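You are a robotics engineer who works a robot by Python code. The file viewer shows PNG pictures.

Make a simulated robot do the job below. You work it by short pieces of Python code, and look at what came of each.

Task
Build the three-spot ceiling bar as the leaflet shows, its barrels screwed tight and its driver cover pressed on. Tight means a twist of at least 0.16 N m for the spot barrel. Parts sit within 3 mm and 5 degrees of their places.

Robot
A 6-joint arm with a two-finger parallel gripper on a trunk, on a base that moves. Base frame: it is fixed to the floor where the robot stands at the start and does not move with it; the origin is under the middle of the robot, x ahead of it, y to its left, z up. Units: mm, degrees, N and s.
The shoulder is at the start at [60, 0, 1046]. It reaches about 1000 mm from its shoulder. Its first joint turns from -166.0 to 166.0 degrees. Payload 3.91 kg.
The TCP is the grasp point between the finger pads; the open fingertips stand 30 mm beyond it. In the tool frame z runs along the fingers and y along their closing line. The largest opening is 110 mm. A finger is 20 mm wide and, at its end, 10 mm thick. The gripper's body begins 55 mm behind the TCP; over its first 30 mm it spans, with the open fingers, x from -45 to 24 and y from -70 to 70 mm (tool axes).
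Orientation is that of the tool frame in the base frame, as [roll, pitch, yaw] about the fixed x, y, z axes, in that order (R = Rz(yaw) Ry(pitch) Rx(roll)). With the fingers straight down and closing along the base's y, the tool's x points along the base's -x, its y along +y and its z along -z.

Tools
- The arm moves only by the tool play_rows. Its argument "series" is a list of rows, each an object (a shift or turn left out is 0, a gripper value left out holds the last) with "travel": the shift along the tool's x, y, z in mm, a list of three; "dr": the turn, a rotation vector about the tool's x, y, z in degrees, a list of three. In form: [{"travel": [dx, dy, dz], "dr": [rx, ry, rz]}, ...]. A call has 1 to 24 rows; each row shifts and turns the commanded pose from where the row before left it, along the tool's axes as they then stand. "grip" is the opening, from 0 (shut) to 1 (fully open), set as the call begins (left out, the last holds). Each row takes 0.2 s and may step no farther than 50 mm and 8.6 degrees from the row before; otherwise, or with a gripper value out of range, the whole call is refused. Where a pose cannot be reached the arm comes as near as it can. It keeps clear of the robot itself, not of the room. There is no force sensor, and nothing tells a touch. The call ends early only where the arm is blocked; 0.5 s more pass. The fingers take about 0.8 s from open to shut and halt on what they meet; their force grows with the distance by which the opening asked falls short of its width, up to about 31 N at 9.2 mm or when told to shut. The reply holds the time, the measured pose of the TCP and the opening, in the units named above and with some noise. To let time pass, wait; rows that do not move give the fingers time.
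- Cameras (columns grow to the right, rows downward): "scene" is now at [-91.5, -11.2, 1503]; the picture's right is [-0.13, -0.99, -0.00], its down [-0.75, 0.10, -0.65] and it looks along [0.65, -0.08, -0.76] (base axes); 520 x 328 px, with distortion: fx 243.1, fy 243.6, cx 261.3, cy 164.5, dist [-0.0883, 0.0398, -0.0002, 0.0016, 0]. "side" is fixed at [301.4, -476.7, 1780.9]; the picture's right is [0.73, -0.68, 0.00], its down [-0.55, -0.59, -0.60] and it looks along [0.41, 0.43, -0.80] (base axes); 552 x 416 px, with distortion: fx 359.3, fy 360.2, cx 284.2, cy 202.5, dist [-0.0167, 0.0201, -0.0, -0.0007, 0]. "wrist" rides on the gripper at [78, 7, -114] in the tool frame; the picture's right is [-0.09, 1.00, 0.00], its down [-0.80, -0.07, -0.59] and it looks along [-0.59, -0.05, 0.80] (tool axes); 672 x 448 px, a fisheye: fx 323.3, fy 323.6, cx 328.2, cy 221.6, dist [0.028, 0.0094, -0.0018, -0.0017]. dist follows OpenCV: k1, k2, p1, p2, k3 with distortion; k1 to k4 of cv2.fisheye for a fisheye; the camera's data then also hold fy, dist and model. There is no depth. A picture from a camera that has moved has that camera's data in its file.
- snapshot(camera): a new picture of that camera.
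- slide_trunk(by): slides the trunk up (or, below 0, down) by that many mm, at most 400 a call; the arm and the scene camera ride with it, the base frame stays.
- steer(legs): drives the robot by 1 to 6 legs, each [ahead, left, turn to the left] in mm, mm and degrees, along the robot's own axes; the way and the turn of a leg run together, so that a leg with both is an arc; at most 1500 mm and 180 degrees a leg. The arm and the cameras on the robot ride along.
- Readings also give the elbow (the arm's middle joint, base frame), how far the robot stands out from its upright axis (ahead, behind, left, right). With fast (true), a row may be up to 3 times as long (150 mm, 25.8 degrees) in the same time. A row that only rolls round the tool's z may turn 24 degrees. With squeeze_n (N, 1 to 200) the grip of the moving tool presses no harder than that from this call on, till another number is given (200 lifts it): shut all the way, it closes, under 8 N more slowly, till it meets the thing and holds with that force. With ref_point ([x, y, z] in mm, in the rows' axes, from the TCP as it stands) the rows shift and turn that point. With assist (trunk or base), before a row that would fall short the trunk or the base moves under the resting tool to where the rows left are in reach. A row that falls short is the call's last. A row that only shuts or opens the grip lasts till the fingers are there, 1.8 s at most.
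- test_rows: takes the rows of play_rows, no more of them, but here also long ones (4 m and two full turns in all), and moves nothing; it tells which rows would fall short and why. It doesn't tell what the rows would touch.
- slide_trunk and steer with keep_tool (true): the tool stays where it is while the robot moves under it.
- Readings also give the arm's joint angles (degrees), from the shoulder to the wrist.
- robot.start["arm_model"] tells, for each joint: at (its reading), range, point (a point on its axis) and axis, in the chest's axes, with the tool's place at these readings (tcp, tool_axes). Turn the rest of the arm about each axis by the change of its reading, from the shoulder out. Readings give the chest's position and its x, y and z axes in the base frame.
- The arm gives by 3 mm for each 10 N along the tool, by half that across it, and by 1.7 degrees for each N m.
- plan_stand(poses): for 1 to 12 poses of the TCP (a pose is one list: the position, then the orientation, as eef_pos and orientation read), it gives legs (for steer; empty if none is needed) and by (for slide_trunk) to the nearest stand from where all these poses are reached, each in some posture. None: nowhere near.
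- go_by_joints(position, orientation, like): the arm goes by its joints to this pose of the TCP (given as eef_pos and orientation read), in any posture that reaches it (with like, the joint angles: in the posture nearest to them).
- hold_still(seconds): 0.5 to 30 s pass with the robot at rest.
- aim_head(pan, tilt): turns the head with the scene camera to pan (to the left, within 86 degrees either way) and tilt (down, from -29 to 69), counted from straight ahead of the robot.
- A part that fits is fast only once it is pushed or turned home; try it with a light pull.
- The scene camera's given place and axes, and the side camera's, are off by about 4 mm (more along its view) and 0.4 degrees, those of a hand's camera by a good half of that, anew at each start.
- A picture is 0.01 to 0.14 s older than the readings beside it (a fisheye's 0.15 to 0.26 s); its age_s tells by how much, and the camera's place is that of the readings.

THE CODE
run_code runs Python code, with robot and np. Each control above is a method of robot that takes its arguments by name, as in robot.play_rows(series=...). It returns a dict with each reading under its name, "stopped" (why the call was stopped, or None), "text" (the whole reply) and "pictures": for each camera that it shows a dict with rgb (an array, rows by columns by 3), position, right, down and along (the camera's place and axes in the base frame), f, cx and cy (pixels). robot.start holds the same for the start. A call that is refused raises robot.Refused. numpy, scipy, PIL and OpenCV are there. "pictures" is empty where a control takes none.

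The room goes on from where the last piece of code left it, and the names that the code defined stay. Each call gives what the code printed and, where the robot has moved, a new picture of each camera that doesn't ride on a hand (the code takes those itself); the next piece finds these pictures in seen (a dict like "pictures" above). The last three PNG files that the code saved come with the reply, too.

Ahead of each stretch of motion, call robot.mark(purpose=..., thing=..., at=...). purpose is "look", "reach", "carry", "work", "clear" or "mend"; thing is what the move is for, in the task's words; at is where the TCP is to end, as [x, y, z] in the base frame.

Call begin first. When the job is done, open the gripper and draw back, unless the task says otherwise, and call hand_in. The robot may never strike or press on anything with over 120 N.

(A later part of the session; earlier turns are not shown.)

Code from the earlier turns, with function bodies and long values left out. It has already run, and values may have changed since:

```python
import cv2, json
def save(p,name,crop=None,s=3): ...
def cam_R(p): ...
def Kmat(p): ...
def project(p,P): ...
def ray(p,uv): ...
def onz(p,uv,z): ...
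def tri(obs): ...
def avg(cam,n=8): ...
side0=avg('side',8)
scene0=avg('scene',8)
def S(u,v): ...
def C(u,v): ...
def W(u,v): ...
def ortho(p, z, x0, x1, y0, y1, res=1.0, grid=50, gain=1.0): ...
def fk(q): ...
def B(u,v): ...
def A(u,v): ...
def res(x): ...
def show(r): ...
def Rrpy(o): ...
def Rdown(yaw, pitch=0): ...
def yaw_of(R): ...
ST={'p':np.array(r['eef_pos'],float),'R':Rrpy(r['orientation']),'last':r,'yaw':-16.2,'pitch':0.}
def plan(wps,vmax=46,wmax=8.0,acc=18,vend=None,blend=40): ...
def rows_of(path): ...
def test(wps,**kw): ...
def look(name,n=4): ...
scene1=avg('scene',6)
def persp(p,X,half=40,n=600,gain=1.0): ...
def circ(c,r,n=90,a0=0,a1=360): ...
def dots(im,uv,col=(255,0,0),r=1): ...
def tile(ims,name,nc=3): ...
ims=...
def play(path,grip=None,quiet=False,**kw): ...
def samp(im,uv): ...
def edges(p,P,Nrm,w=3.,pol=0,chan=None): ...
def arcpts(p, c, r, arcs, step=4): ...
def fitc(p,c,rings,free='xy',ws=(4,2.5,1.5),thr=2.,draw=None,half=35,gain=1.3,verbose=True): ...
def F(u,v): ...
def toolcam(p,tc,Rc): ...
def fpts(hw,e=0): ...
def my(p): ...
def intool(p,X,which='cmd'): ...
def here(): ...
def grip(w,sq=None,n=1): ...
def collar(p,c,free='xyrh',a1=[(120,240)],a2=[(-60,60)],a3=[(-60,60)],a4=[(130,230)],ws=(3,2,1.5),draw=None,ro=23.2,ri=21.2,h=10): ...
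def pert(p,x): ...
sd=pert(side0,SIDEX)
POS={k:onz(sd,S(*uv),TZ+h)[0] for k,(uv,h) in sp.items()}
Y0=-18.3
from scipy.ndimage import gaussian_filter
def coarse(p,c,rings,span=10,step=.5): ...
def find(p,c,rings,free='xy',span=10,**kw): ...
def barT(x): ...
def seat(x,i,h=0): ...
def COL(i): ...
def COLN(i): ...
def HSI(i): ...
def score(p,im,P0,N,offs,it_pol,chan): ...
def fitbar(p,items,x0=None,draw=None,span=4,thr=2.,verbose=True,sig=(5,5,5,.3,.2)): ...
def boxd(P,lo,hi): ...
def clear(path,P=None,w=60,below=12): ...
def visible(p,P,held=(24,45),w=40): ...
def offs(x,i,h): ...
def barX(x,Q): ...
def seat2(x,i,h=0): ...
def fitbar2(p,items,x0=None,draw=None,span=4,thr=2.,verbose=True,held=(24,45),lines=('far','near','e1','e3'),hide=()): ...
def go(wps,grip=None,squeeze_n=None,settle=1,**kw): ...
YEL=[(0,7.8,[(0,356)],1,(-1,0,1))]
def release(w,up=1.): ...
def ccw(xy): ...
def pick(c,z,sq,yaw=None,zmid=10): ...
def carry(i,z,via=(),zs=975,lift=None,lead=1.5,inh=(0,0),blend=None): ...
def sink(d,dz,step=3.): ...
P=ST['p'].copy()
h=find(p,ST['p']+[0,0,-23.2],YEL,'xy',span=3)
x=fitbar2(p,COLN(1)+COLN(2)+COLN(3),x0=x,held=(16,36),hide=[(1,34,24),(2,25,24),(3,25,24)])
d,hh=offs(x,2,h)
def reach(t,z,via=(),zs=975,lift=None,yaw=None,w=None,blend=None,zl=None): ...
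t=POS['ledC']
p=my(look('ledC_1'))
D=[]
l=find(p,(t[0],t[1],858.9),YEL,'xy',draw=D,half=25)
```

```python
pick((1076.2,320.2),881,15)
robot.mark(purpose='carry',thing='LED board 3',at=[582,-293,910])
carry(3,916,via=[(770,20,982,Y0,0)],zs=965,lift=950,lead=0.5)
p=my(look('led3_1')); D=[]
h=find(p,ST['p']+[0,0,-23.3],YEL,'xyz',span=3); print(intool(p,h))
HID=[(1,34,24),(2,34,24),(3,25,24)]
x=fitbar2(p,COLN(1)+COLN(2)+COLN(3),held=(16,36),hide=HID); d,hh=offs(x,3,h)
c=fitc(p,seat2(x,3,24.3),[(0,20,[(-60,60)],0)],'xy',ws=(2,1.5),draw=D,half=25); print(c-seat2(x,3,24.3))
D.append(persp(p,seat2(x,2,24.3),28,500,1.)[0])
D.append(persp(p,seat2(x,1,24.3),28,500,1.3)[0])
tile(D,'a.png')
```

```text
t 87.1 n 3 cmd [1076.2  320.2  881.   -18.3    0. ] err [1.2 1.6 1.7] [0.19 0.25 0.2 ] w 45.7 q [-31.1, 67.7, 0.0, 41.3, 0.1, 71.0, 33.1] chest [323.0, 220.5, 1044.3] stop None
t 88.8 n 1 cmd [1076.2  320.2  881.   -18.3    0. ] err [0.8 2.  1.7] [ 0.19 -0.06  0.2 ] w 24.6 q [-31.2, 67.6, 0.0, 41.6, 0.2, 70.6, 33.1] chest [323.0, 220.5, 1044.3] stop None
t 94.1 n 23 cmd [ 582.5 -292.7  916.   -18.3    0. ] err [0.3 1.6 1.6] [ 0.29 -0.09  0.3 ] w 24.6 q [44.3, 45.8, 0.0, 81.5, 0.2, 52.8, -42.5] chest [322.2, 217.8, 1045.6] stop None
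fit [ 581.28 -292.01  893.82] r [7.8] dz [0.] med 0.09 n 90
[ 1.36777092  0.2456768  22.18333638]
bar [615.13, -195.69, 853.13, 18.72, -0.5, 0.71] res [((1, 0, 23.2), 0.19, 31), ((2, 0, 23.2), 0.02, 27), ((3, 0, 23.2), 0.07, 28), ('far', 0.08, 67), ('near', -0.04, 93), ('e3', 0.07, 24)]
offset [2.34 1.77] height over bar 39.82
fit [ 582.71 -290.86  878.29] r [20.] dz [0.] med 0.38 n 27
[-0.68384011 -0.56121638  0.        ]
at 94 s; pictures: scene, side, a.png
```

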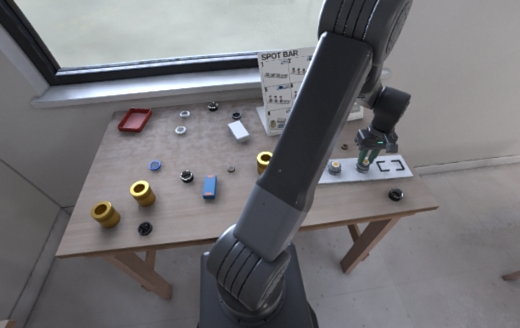

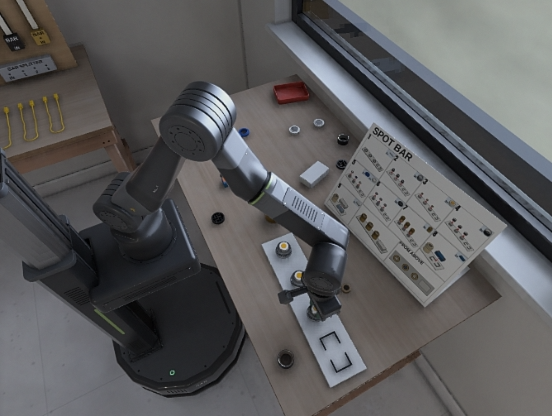

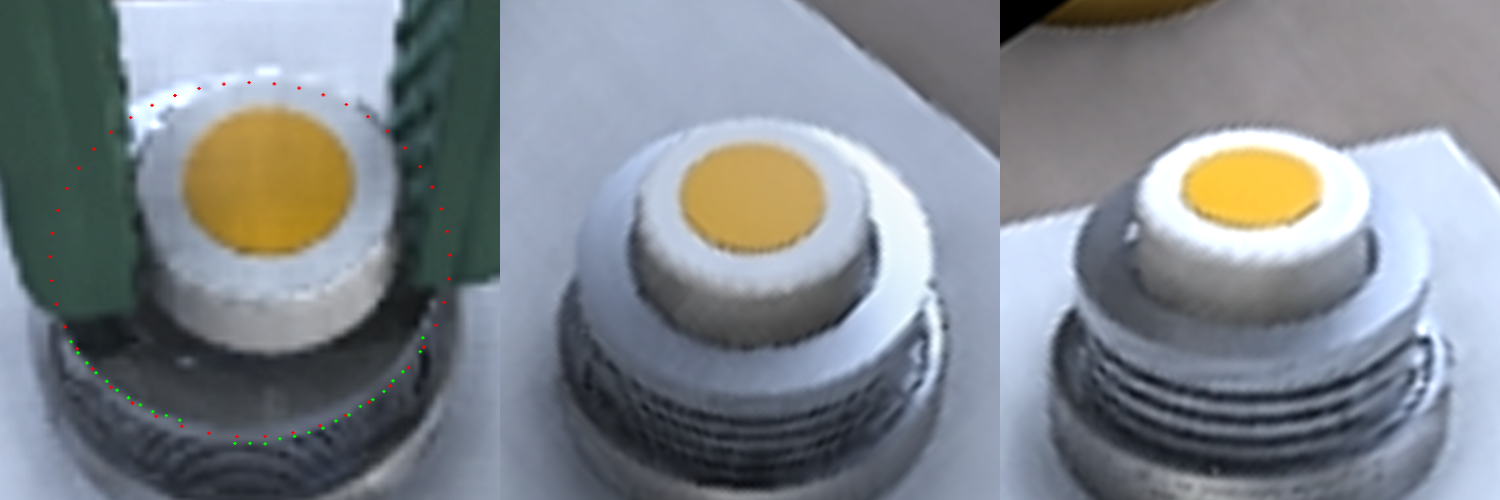

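```python
sink([1.4,0.5],hh-33.0,step=2.5)
p=my(look('led3_2')); D=[]
h=find(p,ST['p']+[0,0,-22.5],YEL,'xy',span=3); print(intool(p,h))
x=fitbar2(p,COLN(1)+COLN(2)+COLN(3),x0=x,held=(16,36),hide=HID); d,hh=offs(x,3,h); BARX=x.copy()
D.append(persp(p,seat2(x,3,26),25,500,1.5)[0])
tile(D,'a.png',1)
```

```text
t 95.0 n 4 cmd [ 583.9 -292.2  909.2  -18.3    0. ] err [0.5 0.9 2.1] [ 0.16 -0.16  0.3 ] w 24.6 q [44.2, 46.4, 0.0, 81.6, 0.2, 52.0, -42.5] chest [322.0, 217.9, 1045.7] stop None
fit [ 582.84 -291.58  886.68] r [7.8] dz [0.] med 0.0 n 90
[ 1.19914157  0.2258022  22.5       ]
bar [614.14, -197.06, 852.3, 18.73, -0.49, 0.67] res [((1, 0, 23.2), 0.17, 31), ((2, 0, 23.2), 0.12, 28), ((3, 0, 23.2), 0.02, 31), ('far', 0.07, 66), ('near', -0.06, 93), ('e3', 0.08, 24)]
offset [-0.33 -0.04] height over bar 33.54
at 95 s; pictures: scene, side, a.png
```

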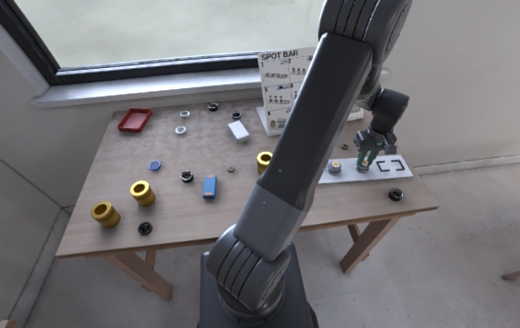

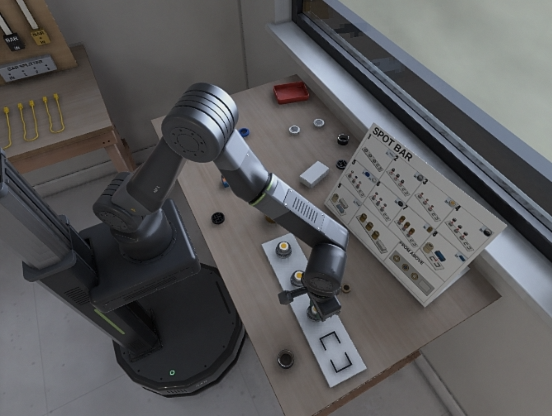

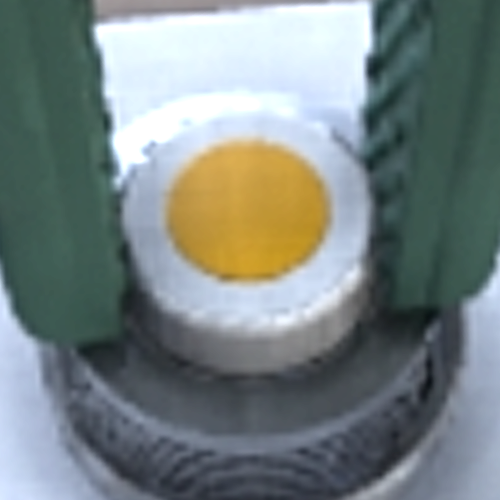

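```python
robot.mark(purpose='clear',thing='LED board 3',at=[584,-292,945])
release(46,.3)
p=my(look('led3_3')); D=[]
x=fitbar2(p,COLN(1)+COLN(2)+COLN(3),x0=x,held=(0,36),hide=[(i,34,24) for i in (1,2,3)]); BARX=x.copy()
h=find(p,seat2(x,3,33),YEL,'xyz',span=3); offs(x,3,h)
D.append(persp(p,seat2(x,3,26),25,500,1.3)[0])
t=POS['refC']
robot.mark(purpose='reach',thing='reflector 1',at=[t[0],t[1],886])
reach(t,912,zs=945,w=60,blend=[20,25])
p=my(look('refC_1')); save(p['rgb'][::-1,::-1],'w.png',s=2)
c=find(p,(t[0],t[1],869),[(0,19.8,[(100,260)],1,(1,0,-.5)),(-20,20,[(-60,60)],1)],'xyh',draw=D,half=30)
D.append(persp(p,c,30,500,1.6)[0])
tile(D,'a.png')
```

```text
t 96.2 n 3 cmd [ 583.9 -292.2  909.5  -18.3    0. ] err [0.4 2.4 0.2] [ 0.29 -0.09  0.3 ] w 45.7 q [44.2, 46.5, 0.0, 81.7, 0.2, 51.9, -42.5] chest [322.1, 217.7, 1045.6] stop None
bar [614.29, -197.2, 853.84, 18.74, -0.45, 0.65] res [((1, 0, 23.2), 0.11, 31), ((2, 0, 23.2), 0.22, 28), ((3, 0, 23.2), 0.09, 31), ('far', 0.09, 70), ('near', -0.07, 94), ('e3', 0.07, 24)]
fit [ 581.91 -291.57  887.98] r [7.8] dz [0.] med 0.1 n 90
offset [ 0.69 -0.19] height over bar 33.35
leaflet clearance (np.float64(213.4), 'fing', array([ 584., -292.,  915.]))
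t 97.9 n 8 cmd [ 448.8 -322.7  912.   -18.3    0. ] err [-1.6  2.3 -0.3] [ 0.29 -0.09  0.3 ] w 59.4 q [59.2, 45.7, 0.0, 82.9, 0.2, 51.6, -57.4] chest [321.0, 217.3, 1045.9] stop None
fit [ 448.86 -322.68  869.  ] r [19.8 20. ] dz [  0.   -19.05] med 0.1 n 72
at 98 s; pictures: scene, side, w.png, a.png
```

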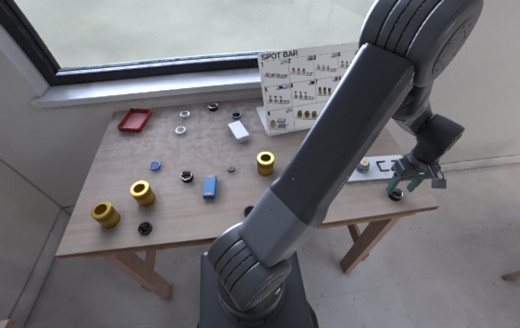

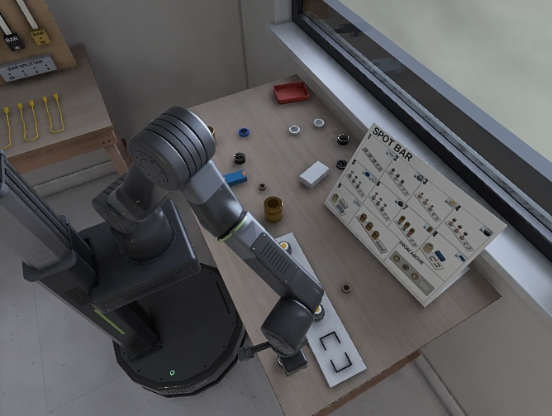

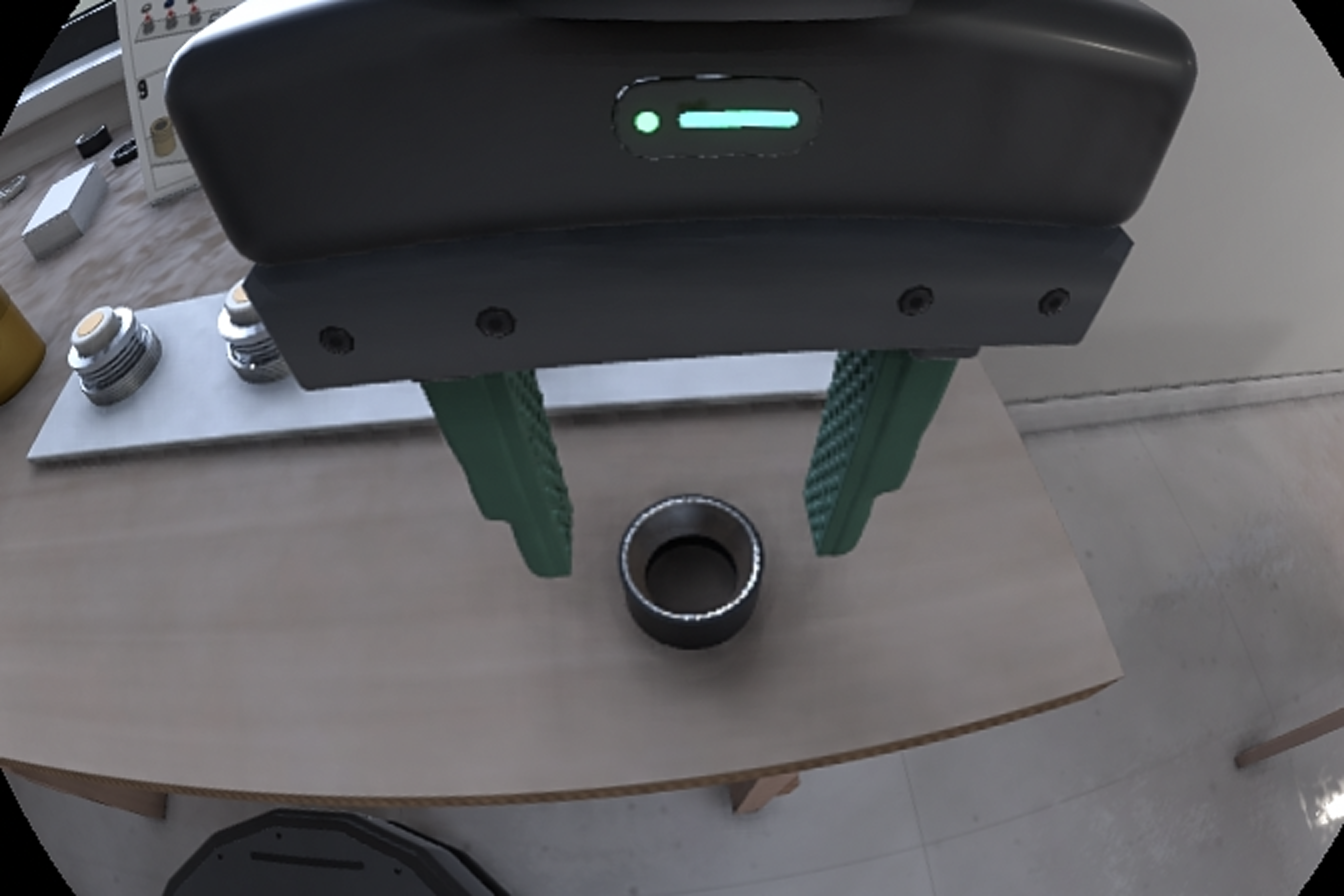

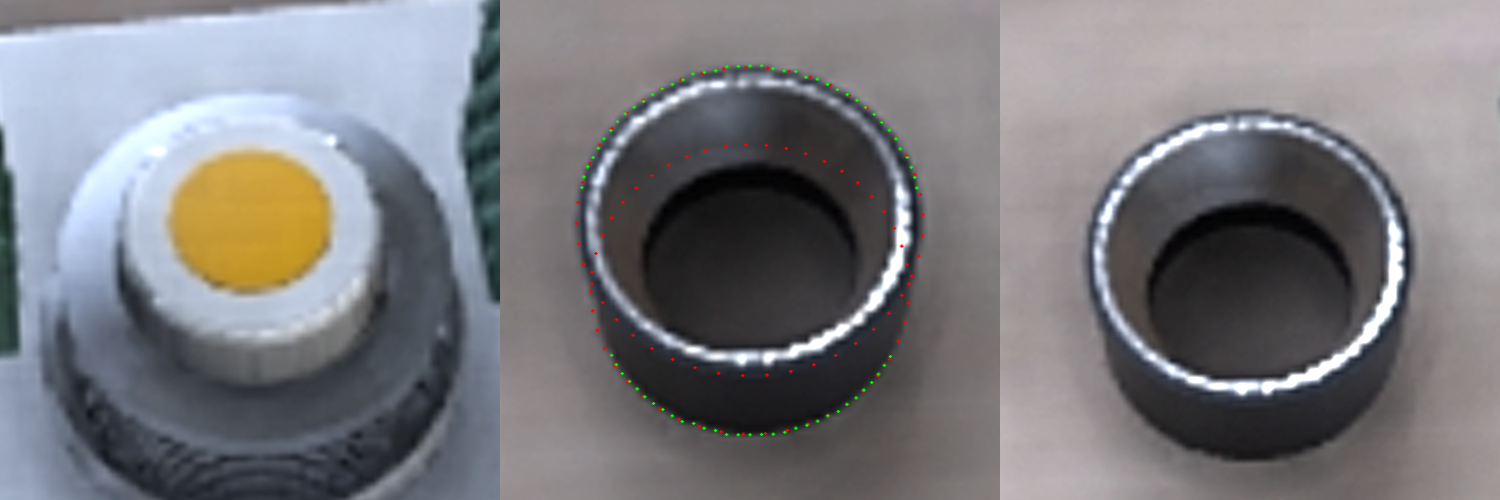

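```python
D=[]
xb=fitbar2(p,COLN(1),held=(0,30),lines=('near','e1'),hide=[])
for r0 in (19.5,20):
    c=fitc(p,(448.9,-322.7,868.5),[(0,r0-.2,[(80,280)],1,(1,0,-.5)),(-19,r0,[(-70,70)],1)],'xyzh',ws=(2,1.5),draw=D,half=30)
c2=fitc(p,c,[(0,19.8,[(80,280)],1,(1,0,-.5)),(0,17.5,[(0,356)],1),(-14,13.5,[(100,260)],1),(-20,13.5,[(130,230)],-1)],'xyrh',ws=(2.5,2,1.5),draw=D,half=30)
tile(D,'a.png')
```

```text
bar [617.55, -197.92, 850.85, 18.55, -0.72, 0.57] res [((1, 0, 23.2), 0.09, 31), ('near', -0.01, 15), ('e1', 0.17, 11)]
fit [ 447.92 -322.25  871.48] r [19.3 19.5] dz [  0.   -20.13] med 0.1 n 87
fit [ 449.78 -323.09  867.53] r [19.8 20. ] dz [  0.   -20.68] med 0.11 n 87
fit [ 449.79 -323.04  867.53] r [19.81 17.43 13.3  14.45] dz [  0.    -0.44 -12.49 -21.33] med 0.2 n 208
at 98 s; pictures: a.png
```

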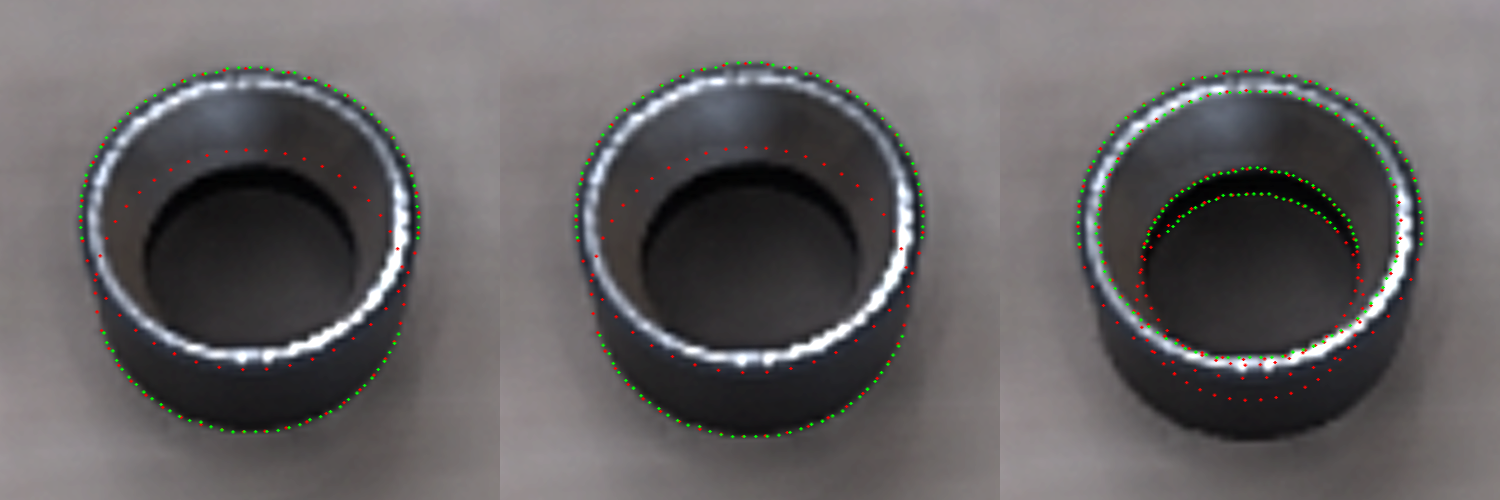

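```python
pick((449.9,-323.0),884.5,20)
REF=[(0,19.8,[(130,230)],1,(1,0,-.5)),(-.4,17.43,[(0,356)],1),(-12.5,13.3,[(100,260)],1)]
p=my(look('refC_2')); D=[]
h=find(p,ST['p']+[0,0,-17],REF+[(-20.7,20,[(-50,50)],1)],'xyz',span=3,draw=D,half=30); print(intool(p,h))
robot.mark(purpose='carry',thing='reflector 1',at=[582,-292,915])
carry(3,929,zs=950,lead=0,blend=[25,20])
p=my(look('ref3_1'))
REFH=[(-.4,17.43,[(0,356)],1),(-20.7,20,[(-50,50)],0)]
h=find(p,ST['p']+[0,0,-17],REFH,'xy',span=3,draw=D,half=30); print(intool(p,h))
HID=[(i,34,24) for i in (1,2,3)]
x=fitbar2(p,COLN(1)+COLN(2)+COLN(3),hide=HID); d,hh=offs(x,3,h)
D.append(persp(p,seat2(x,3,33),32,500,1.8)[0])
tile(D,'a.png')
```

```text
t 98.9 n 3 cmd [ 449.9 -323.   884.5  -18.3    0. ] err [-0.1  1.2  0.6] [ 0.29 -0.09  0.3 ] w 59.4 q [59.1, 48.4, 0.0, 83.2, 0.2, 48.6, -57.2] chest [321.0, 217.2, 1045.8] stop None
t 100.4 n 1 cmd [ 449.9 -323.   884.5  -18.3    0. ] err [-0.5  1.4  0.9] [0.06 0.19 0.2 ] w 39.2 q [59.0, 48.3, 0.0, 83.4, -0.2, 48.3, -56.9] chest [320.9, 217.4, 1045.9] stop None
fit [ 449.46 -322.63  867.21] r [19.8  17.43 13.3  20.  ] dz [  0.   -0.4 -12.5 -20.7] med 0.2 n 183
[ 0.53944671  0.21463316 17.28976739]
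t 102.6 n 10 cmd [ 582.5 -291.8  929.   -18.3    0. ] err [0.8 0.9 2.2] [0.16 0.16 0.2 ] w 39.1 q [44.1, 44.5, 0.0, 81.2, -0.1, 54.3, -42.2] chest [321.5, 217.5, 1045.8] stop None
fit [ 581.92 -291.29  912.  ] r [17.43 20.  ] dz [ -0.4 -20.7] med 0.21 n 113
[ 0.70405629  0.3011766  17.        ]
bar [613.45, -196.97, 852.94, 18.8, -0.35, 0.3] res [((1, 0, 23.2), 0.4, 31), ((2, 0, 23.2), 0.01, 29), ((3, 0, 23.2), 0.03, 28), ('far', 0.08, 61), ('near', 0.01, 101), ('e1', 0.54, 10), ('e3', 0.02, 24)]
offset [-0.29 -0.1 ] height over bar 58.45
at 103 s; pictures: scene, side, a.png
```

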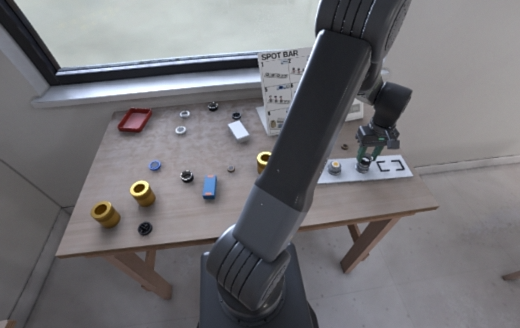

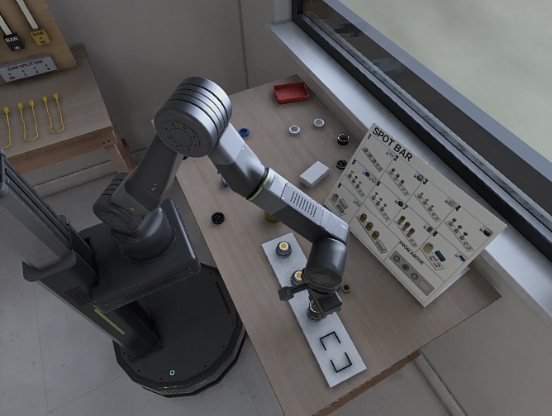

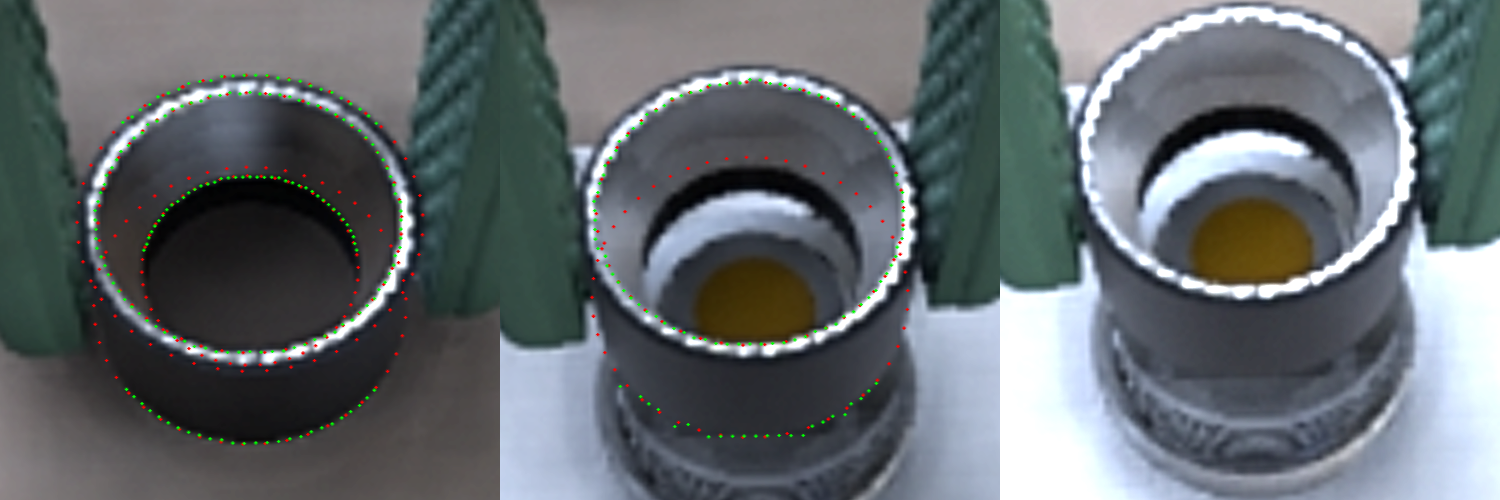

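```python
YELF=[(0,7.8,[(85,275)],1,(-1,0,1))]
l=find(p,seat2(x,3,33.2),YELF,'xy',span=2.5); e=l-seat2(x,3,33.2); print('LED off seat',e)
dd=d+e[:2]; print(dd)
sink(dd+0.3*ccw(ST['p']),hh-45.0,step=3.5)
p=my(look('ref3_2')); D=[]
h=find(p,ST['p']+[0,0,-17],REFH[:1],'xy',span=3,draw=D,half=30); print(intool(p,h))
x=fitbar2(p,COLN(1)+COLN(2)+COLN(3),x0=x,hide=HID); d,hh=offs(x,3,h); BARX=x.copy()
tile(D,'a.png',1)
```

```text
fit [ 580.93 -291.53  886.75] r [7.8] dz [0.] med 0.1 n 48
LED off seat [-0.52290718 -0.0350623   0.        ]
[-0.81747947 -0.13486939]
t 103.6 n 5 cmd [ 582.  -291.8  915.6  -18.3    0. ] err [0.8 1.3 2.9] [0.16 0.16 0.2 ] w 39.1 q [44.2, 45.7, 0.0, 81.8, -0.1, 52.6, -42.2] chest [321.5, 217.5, 1045.9] stop None
fit [ 581.38 -291.26  898.55] r [17.43] dz [-0.4] med 0.2 n 90
[ 0.71904207  0.34838108 17.        ]
bar [613.94, -197.59, 851.8, 18.78, -0.28, 0.38] res [((1, 0, 23.2), 0.22, 31), ((2, 0, 23.2), 0.08, 28), ((3, 0, 23.2), 0.2, 28), ('far', 0.09, 60), ('near', 0.01, 97), ('e3', 0.1, 24)]
offset [ 0.74 -0.89] height over bar 46.26
at 104 s; pictures: scene, side, a.png
```

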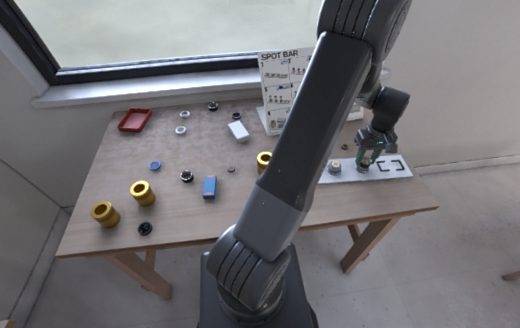

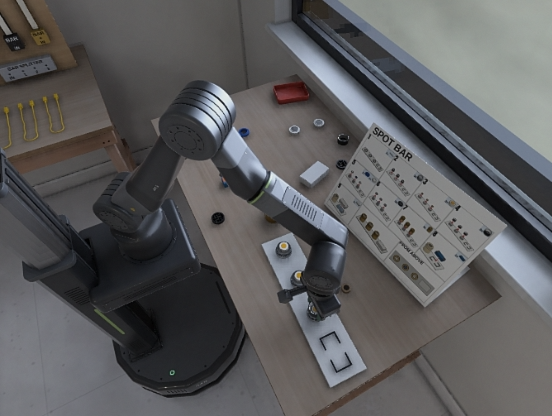

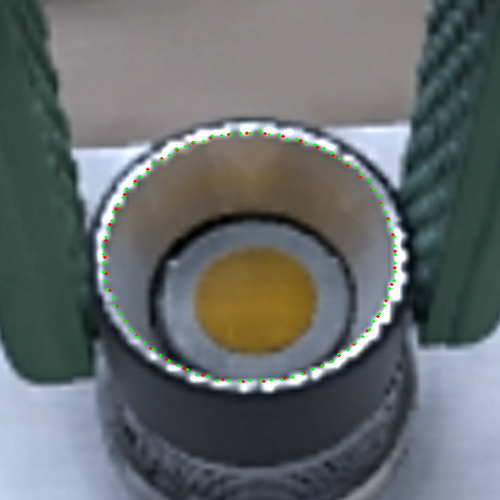

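```python
robot.mark(purpose='clear',thing='reflector 1',at=[582,-292,960])
release(60,.8)
t=np.array([783.5,266.5])
robot.mark(purpose='reach',thing='reflector 2',at=[t[0],t[1],885])
reach(t,912,zs=978,zl=965)
p=my(look('refA_1')); save(p['rgb'][::-1,::-1],'w.png',s=2); D=[]
REF2=[(0,19.8,[(80,280)],1,(1,0,-.5)),(-20.7,20,[(-70,70)],1)]
c=find(p,(t[0],t[1],868),REF2,'xyz',draw=D,half=30)
tile(D,'a.png',1)
```

```text
t 104.8 n 3 cmd [ 582.  -291.8  916.4  -18.3    0. ] err [0.8 1.5 2.3] [0.16 0.16 0.2 ] w 60.6 q [44.2, 45.7, 0.0, 81.8, -0.1, 52.7, -42.3] chest [321.5, 217.5, 1045.8] stop None
leaflet clearance (np.float64(176.3), 'fing', array([704.,  47., 970.]))
t 109.3 n 18 cmd [783.5 266.5 912.  -18.3   0. ] err [0.7 0.9 0.6] [0.06 0.19 0.2 ] w 60.6 q [-34.3, 35.5, 0.0, 104.0, 0.3, 40.6, 36.0] chest [321.9, 219.4, 1045.9] stop None
fit [784.36 269.81 867.24] r [19.8 20. ] dz [  0.  -20.7] med 0.1 n 87
at 109 s; pictures: scene, side, w.png, a.png
```

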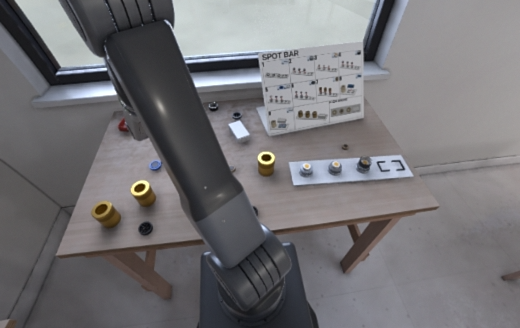

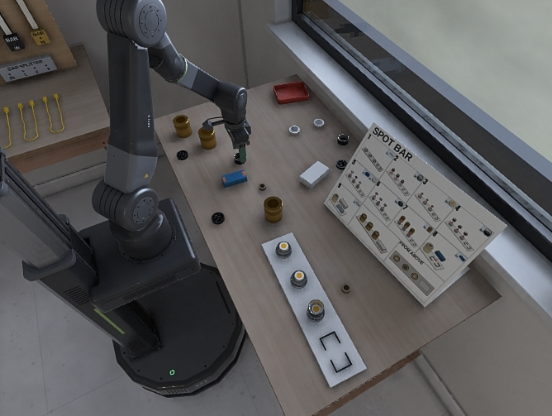

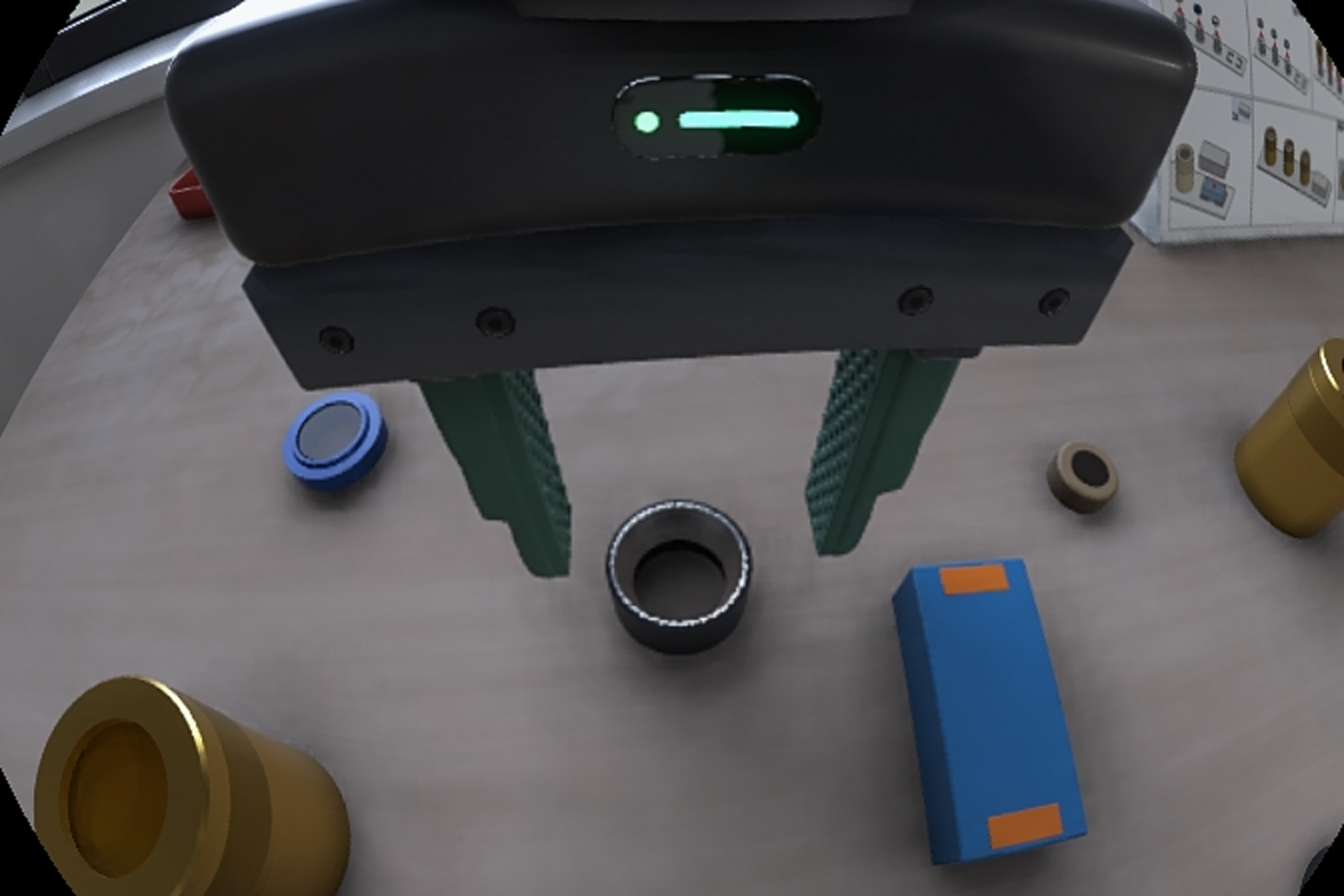

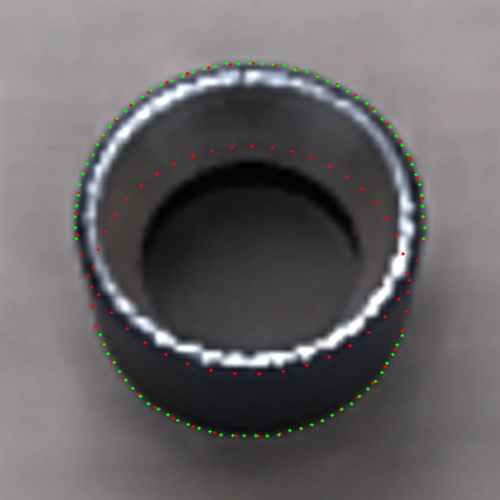

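```python
dc=onz(p,[F(912,566),F(1024,559),F(1086,832),F(963,862)],869.5); print('driver',dc.round(1),'tool',((dc-np.r_[c[:2],884.5])@ST['R']).round(1))
POS['driver']=dc.mean(0); POS['blue']=onz(p,F(330,432),858)[0]; print(POS['driver'],POS['blue'])
assert np.abs(((dc-np.r_[c[:2],884.5])@ST['R'])[:,1]).min()>52
pick(c,884.5,20)
p=my(look('refA_2')); D=[]
h=find(p,ST['p']+[0,0,-17],REF+[(-20.7,20,[(-50,50)],1)],'xyz',span=3); hz=intool(p,h)[2]; print(intool(p,h))
robot.mark(purpose='carry',thing='reflector 2',at=[645,-102,916])
carry(1,929,zs=980,lead=0)
p=my(look('ref1_1'))
h=find(p,ST['p']+[0,0,-hz],REFH[:1],'xy',span=3,draw=D,half=30); print(intool(p,h))
HID=[(1,34,24),(2,34,24),(3,47,24)]
x=fitbar2(p,COLN(1)+COLN(2)+COLN(3),hide=HID); d,hh=offs(x,1,h)
l=find(p,seat2(x,1,33.2),YELF,'xy',span=2.5,draw=D,half=30); e=l-seat2(x,1,33.2); print('LED off seat',e)
D.append(persp(p,seat2(x,3,30),35,500,1.3)[0])
tile(D,'a.png')
```

```text
driver [[755.4 212.4 869.5]
 [741.9 179.4 869.5]
 [669.8 209.1 869.5]
 [682.1 241.5 869.5]] tool [[  9.4 -63.6  15. ]
 [ 11.9 -99.2  15. ]
 [ 89.7 -93.6  15. ]
 [ 88.3 -59.   15. ]]
[712.28869141 210.59471195 869.5       ] [881.57217503 365.53810697 858.        ]
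t 110.3 n 3 cmd [784.4 269.8 884.5 -18.3   0. ] err [0.  0.4 0.5] [0.09 0.28 0.2 ] w 60.6 q [-34.7, 39.2, 0.0, 104.6, 0.3, 36.3, 36.3] chest [322.0, 219.4, 1045.9] stop None
t 111.8 n 1 cmd [784.4 269.8 884.5 -18.3   0. ] err [-0.5  1.2  1.1] [-0.09  0.03  0.2 ] w 38.1 q [-34.9, 39.0, 0.0, 105.0, -0.3, 36.0, 37.0] chest [322.0, 219.5, 1046.0] stop None
fit [784.49 269.89 867.77] r [19.8  17.43 13.3  20.  ] dz [  0.   -0.4 -12.5 -20.7] med 0.2 n 183
[-0.09366683  0.11787321 16.73255141]
t 115.7 n 16 cmd [ 646.3 -102.8  929.   -18.3    0. ] err [ 0.3 -0.7  1.9] [ 0.  -0.   0.2] w 38.1 q [23.5, 32.9, 0.0, 104.2, 0.1, 42.8, -21.6] chest [321.7, 218.0, 1045.3] stop None
fit [ 646.67 -102.66  912.27] r [17.43] dz [-0.4] med 0.28 n 90
[-0.27303964  0.28610328 16.73255141]
bar [613.89, -195.25, 854.83, 18.75, -0.35, 0.83] res [((1, 0, 23.2), -0.23, 26), ((2, 0, 23.2), 0.02, 27), ((3, 0, 23.2), 0.09, 30), ('far', 0.03, 46), ('near', -0.0, 69), ('e1', 0.07, 16)]
offset [0.27 2.16] height over bar 58.04
fit [646.99 -99.57 887.42] r [7.8] dz [0.] med 0.09 n 48
LED off seat [0.44207047 0.94791783 0.        ]
at 116 s; pictures: scene, side, a.png
```

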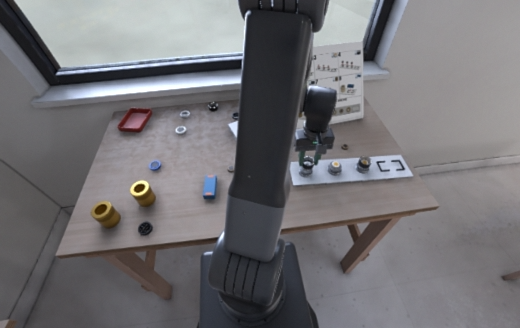

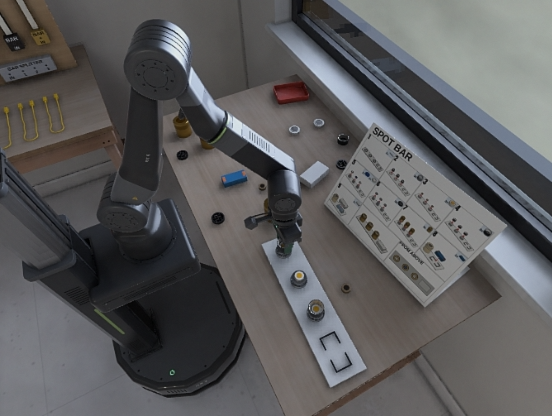

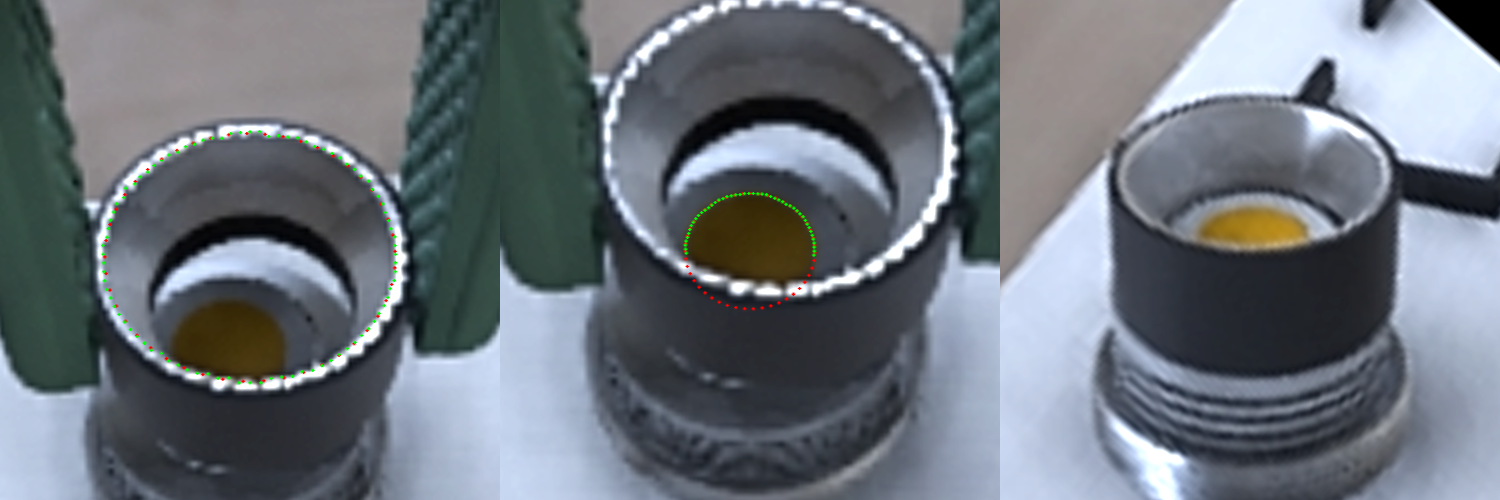

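```python
DRIFT=np.array([.85,.95])
def sink2(d,dz1,dz,step=3.5):
    """sideways within the first dz1 mm, then straight down"""
    P=ST['p'].copy(); d=np.array(d); pa=[np.r_[P[:2]+d*.65,P[2]-dz1*.4,ST['yaw'],0],np.r_[P[:2]+d,P[2]-dz1,ST['yaw'],0]]
    n=max(1,int(np.ceil((dz-dz1)/step))); s=1-(1-np.linspace(0,1,n+1)[1:])**1.3
    pa+=[np.r_[P[:2]+d,P[2]-dz1-(dz-dz1)*f,ST['yaw'],0] for f in s]
    return play(pa+[pa[-1]])
sink2(d+.7*e[:2]-DRIFT,2.5,hh-46.0)
p=my(look('ref1_2')); D=[]
h=find(p,ST['p']+[0,0,-hz],REFH[:1],'xy',span=3,draw=D,half=30); print(intool(p,h))
x=fitbar2(p,COLN(1)+COLN(2)+COLN(3),x0=x,hide=HID); d,hh=offs(x,1,h); BARX=x.copy()
tile(D,'a.png',1)
```

```text
t 117.1 n 6 cmd [ 646.  -101.   917.   -18.3    0. ] err [-0.  -0.  -0.9] [ 0.  -0.   0.2] w 38.1 q [23.1, 34.4, 0.0, 105.1, 0.1, 40.5, -21.3] chest [321.7, 217.9, 1045.3] stop None
fit [ 646.39 -100.78  900.22] r [17.43] dz [-0.4] med 0.3 n 90
[-0.27437902  0.29063051 16.73255141]
bar [612.96, -197.67, 855.48, 18.74, -0.39, 0.95] res [((1, 0, 23.2), -0.04, 29), ((2, 0, 23.2), 0.09, 30), ((3, 0, 23.2), 0.08, 26), ('far', 0.01, 39), ('near', -0.22, 65), ('e1', 0.18, 14)]
offset [-0.5  -2.14] height over bar 45.42
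at 117 s; pictures: scene, side, a.png
```

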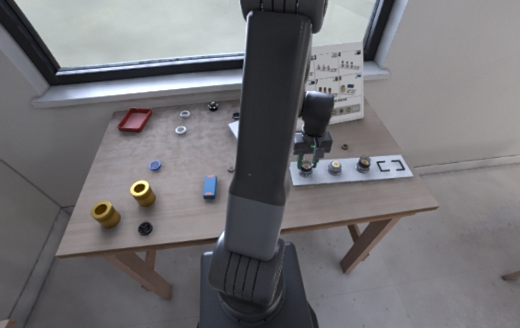

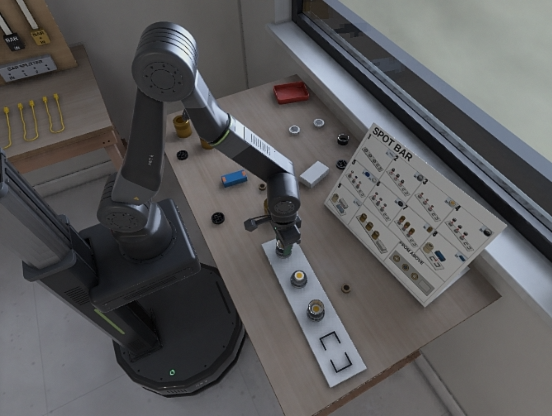

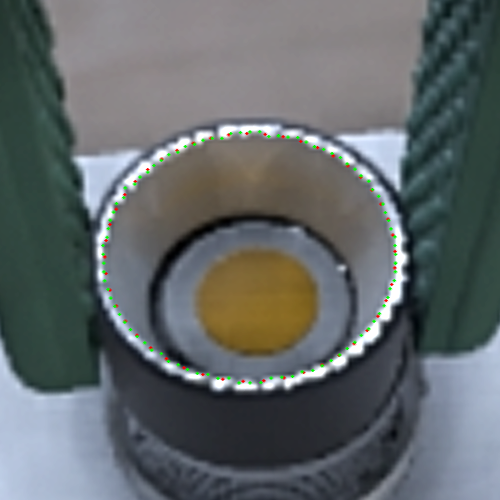

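```python
def nudge(d,dz=0.):
    P=ST['p'].copy(); return play([np.r_[P+np.r_[d,dz]*f,ST['yaw'],0] for f in (.5,1,1)])
nudge([-.4,-1.7],.2)
p=my(look('ref1_3')); D=[]
h=find(p,ST['p']+[0,0,-hz],REFH[:1],'xy',span=3,draw=D,half=30); print(intool(p,h))
x=fitbar2(p,COLN(1)+COLN(2)+COLN(3),x0=x,hide=HID); d,hh=offs(x,1,h); BARX=x.copy()
tile(D,'a.png',1)
```

```text
t 117.8 n 3 cmd [ 645.6 -102.7  917.2  -18.3    0. ] err [-0.5  1.2 -0.2] [ 0.  -0.   0.2] w 38.1 q [23.3, 34.4, 0.0, 105.0, 0.1, 40.6, -21.5] chest [321.7, 217.9, 1045.3] stop None
fit [ 645.99 -102.47  900.42] r [17.43] dz [-0.4] med 0.3 n 90
[-0.26692575  0.29200607 16.73255141]
bar [612.93, -197.48, 855.86, 18.8, -0.44, 0.95] res [((1, 0, 23.2), -0.18, 27), ((2, 0, 23.2), 0.11, 26), ((3, 0, 23.2), -0.02, 26), ('far', 0.01, 39), ('near', -0.15, 63), ('e1', 0.13, 14)]
offset [-0.01 -0.26] height over bar 45.32
at 118 s; pictures: scene, side, a.png
```

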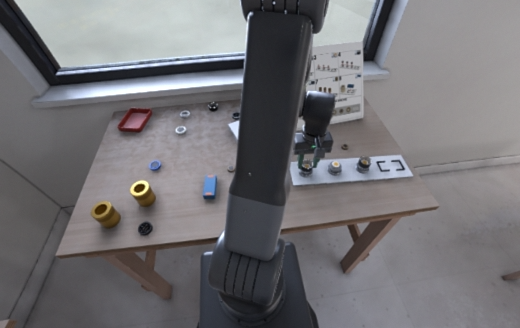

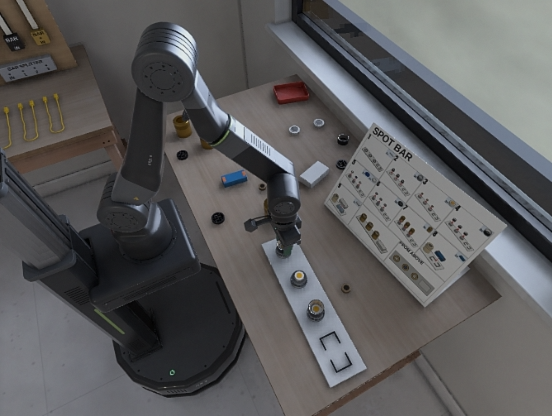

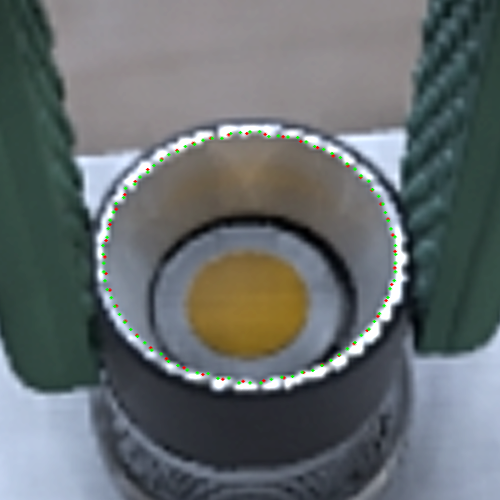

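```python
save(side0,'a.png',(250,0,370,110),8)
save(scene0,'b.png',(70,10,190,90),8)
```

```text
at 118 s; pictures: a.png, b.png
```

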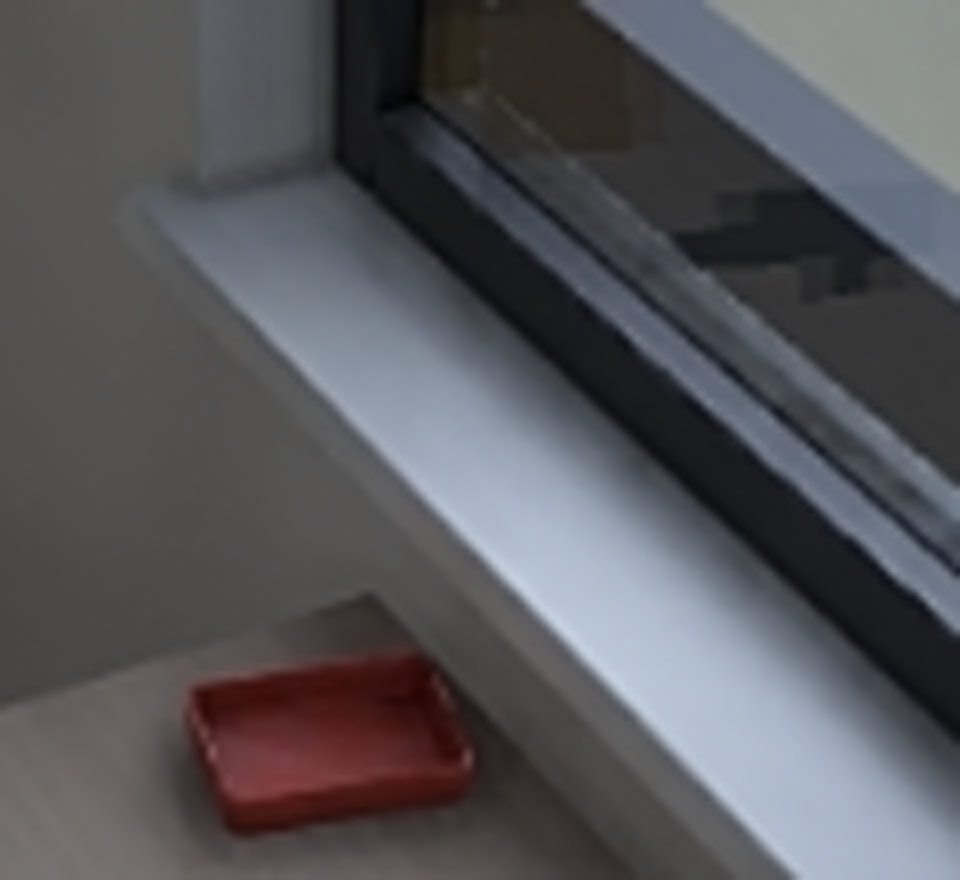

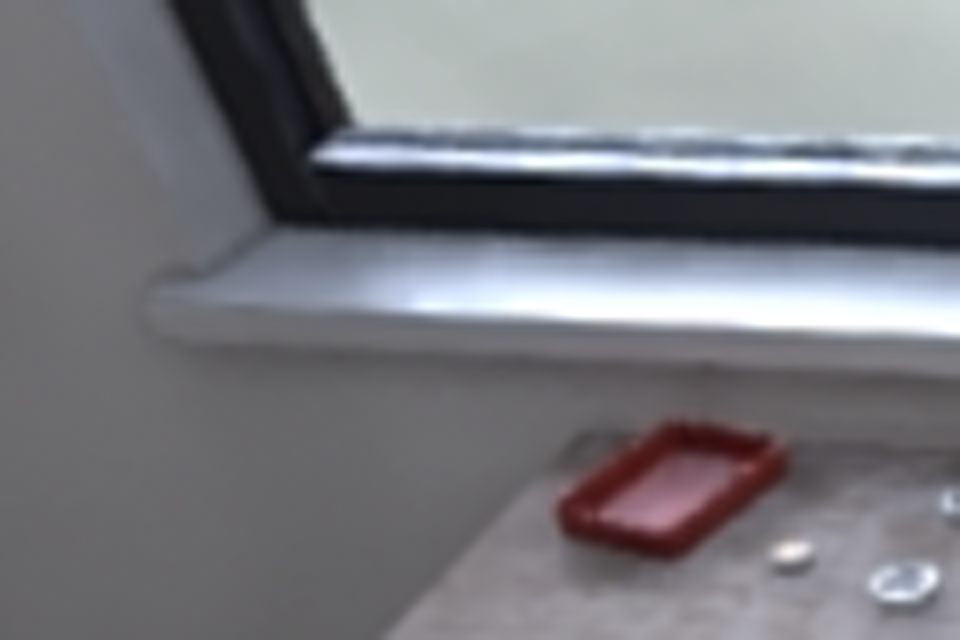

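```python
nn=np.array([.963,-.271,0])
X,e=tri([(sd,(250+128/8-.44,196/8-.44)),(scene0,(70+148/8-.44,10+300/8-.44))]); print('sill corner',X.round(),e,'n',X@nn)
Y,e=tri([(sd,(250+372/8-.44,592/8-.44)),(scene0,(70+580/8-.44,10+432/8-.44))]); print('table corner',Y.round(),e,'n',Y@nn)
for z in (X[2]-15,X[2],X[2]+15):
    print(z,(onz(sd,[(250+800/8-.44,878/8-.44),(250+500/8,560/8)],z)@nn).round(),(onz(scene0,[(70+940/8-.44,10+337/8-.44)],z)@nn).round(),(onz(my('hsC_1'),[F(20,262),F(1320,215)],z)@nn).round())
print('refB n',POS['refB']@nn,'lensB n',POS['lensB']@nn)
```

```text
sill corner [1351.  775.  947.] [array([-0.6, -1.6]), array([1.3, 1. ])] n 1090.9277660619225
table corner [1271.  489.  866.] [array([-0.4, -1.3]), array([0.9, 0.7])] n 1091.790201380549
931.6974996032347 [1109. 1111.] [1131.] [1090. 1054.]
946.6974996032347 [1097. 1099.] [1099.] [1058. 1028.]
961.6974996032347 [1085. 1086.] [1067.] [1025. 1001.]
refB n 1052.8963239313314 lensB n 1021.5107308125502
at 118 s; pictures: none, as the robot has not moved
```

```python
import matplotlib
tt=np.array([.271,.963,0]); ims=[]
def cut(p,t0,t1,n0=1000,n1=1200,z0=830,z1=1000,s=3):
    ns=np.arange(n0,n1,1/s); zs=np.arange(z1,z0,-1/s); N,Z=np.meshgrid(ns,zs); acc=0
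    for t in np.linspace(t0,t1,5):
        P=N.reshape(-1,1)*nn/np.dot(nn,nn)+t*tt+Z.reshape(-1,1)*np.array([0,0,1.])
        uv=project(p,P).astype(np.float32); acc=acc+cv2.remap(p['rgb'],uv[:,0].reshape(N.shape),uv[:,1].reshape(N.shape),cv2.INTER_LINEAR).astype(float)
    return acc/5
cuts=[cut(my('hsC_1'),660,680),cut(my('ledC_1'),300,320),cut(my('leaf'),560,620),cut(sd,450,520),cut(scene1,520,600)]
ed=[]
for c_ in cuts:
    g=gaussian_filter(c_.mean(2),2); gy,gx=np.gradient(g); ed.append(np.hypot(gx,gy))
cols=[(1,0,0),(0,1,0),(0,.4,1),(1,1,0),(1,0,1)]
tot=np.clip(sum(np.clip(e_/np.percentile(e_,97),0,1)[...,None]**2*np.array(c_)*200 for e_,c_ in zip(ed,cols)),0,255)
ims=[np.ascontiguousarray(c_.astype(np.uint8)) for c_ in cuts+[tot]]
for im in ims:
    for n_ in range(1000,1200,20): cv2.putText(im,str(n_),((n_-1000)*3-15,12),0,.35,(255,255,0)); cv2.line(im,((n_-1000)*3,15),((n_-1000)*3,25),(255,255,0))
    for z in range(840,1000,20): cv2.putText(im,str(z),(12,(1000-z)*3+4),0,.35,(255,255,0)); cv2.line(im,(0,(1000-z)*3),(10,(1000-z)*3),(255,255,0))
tile(ims,'a.png')
```

```text
Traceback (most recent call last):
  File "code57", line 2, in <module>
    import matplotlib
ModuleNotFoundError: No module named 'matplotlib'
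at 118 s; pictures: none, as the robot has not moved
```

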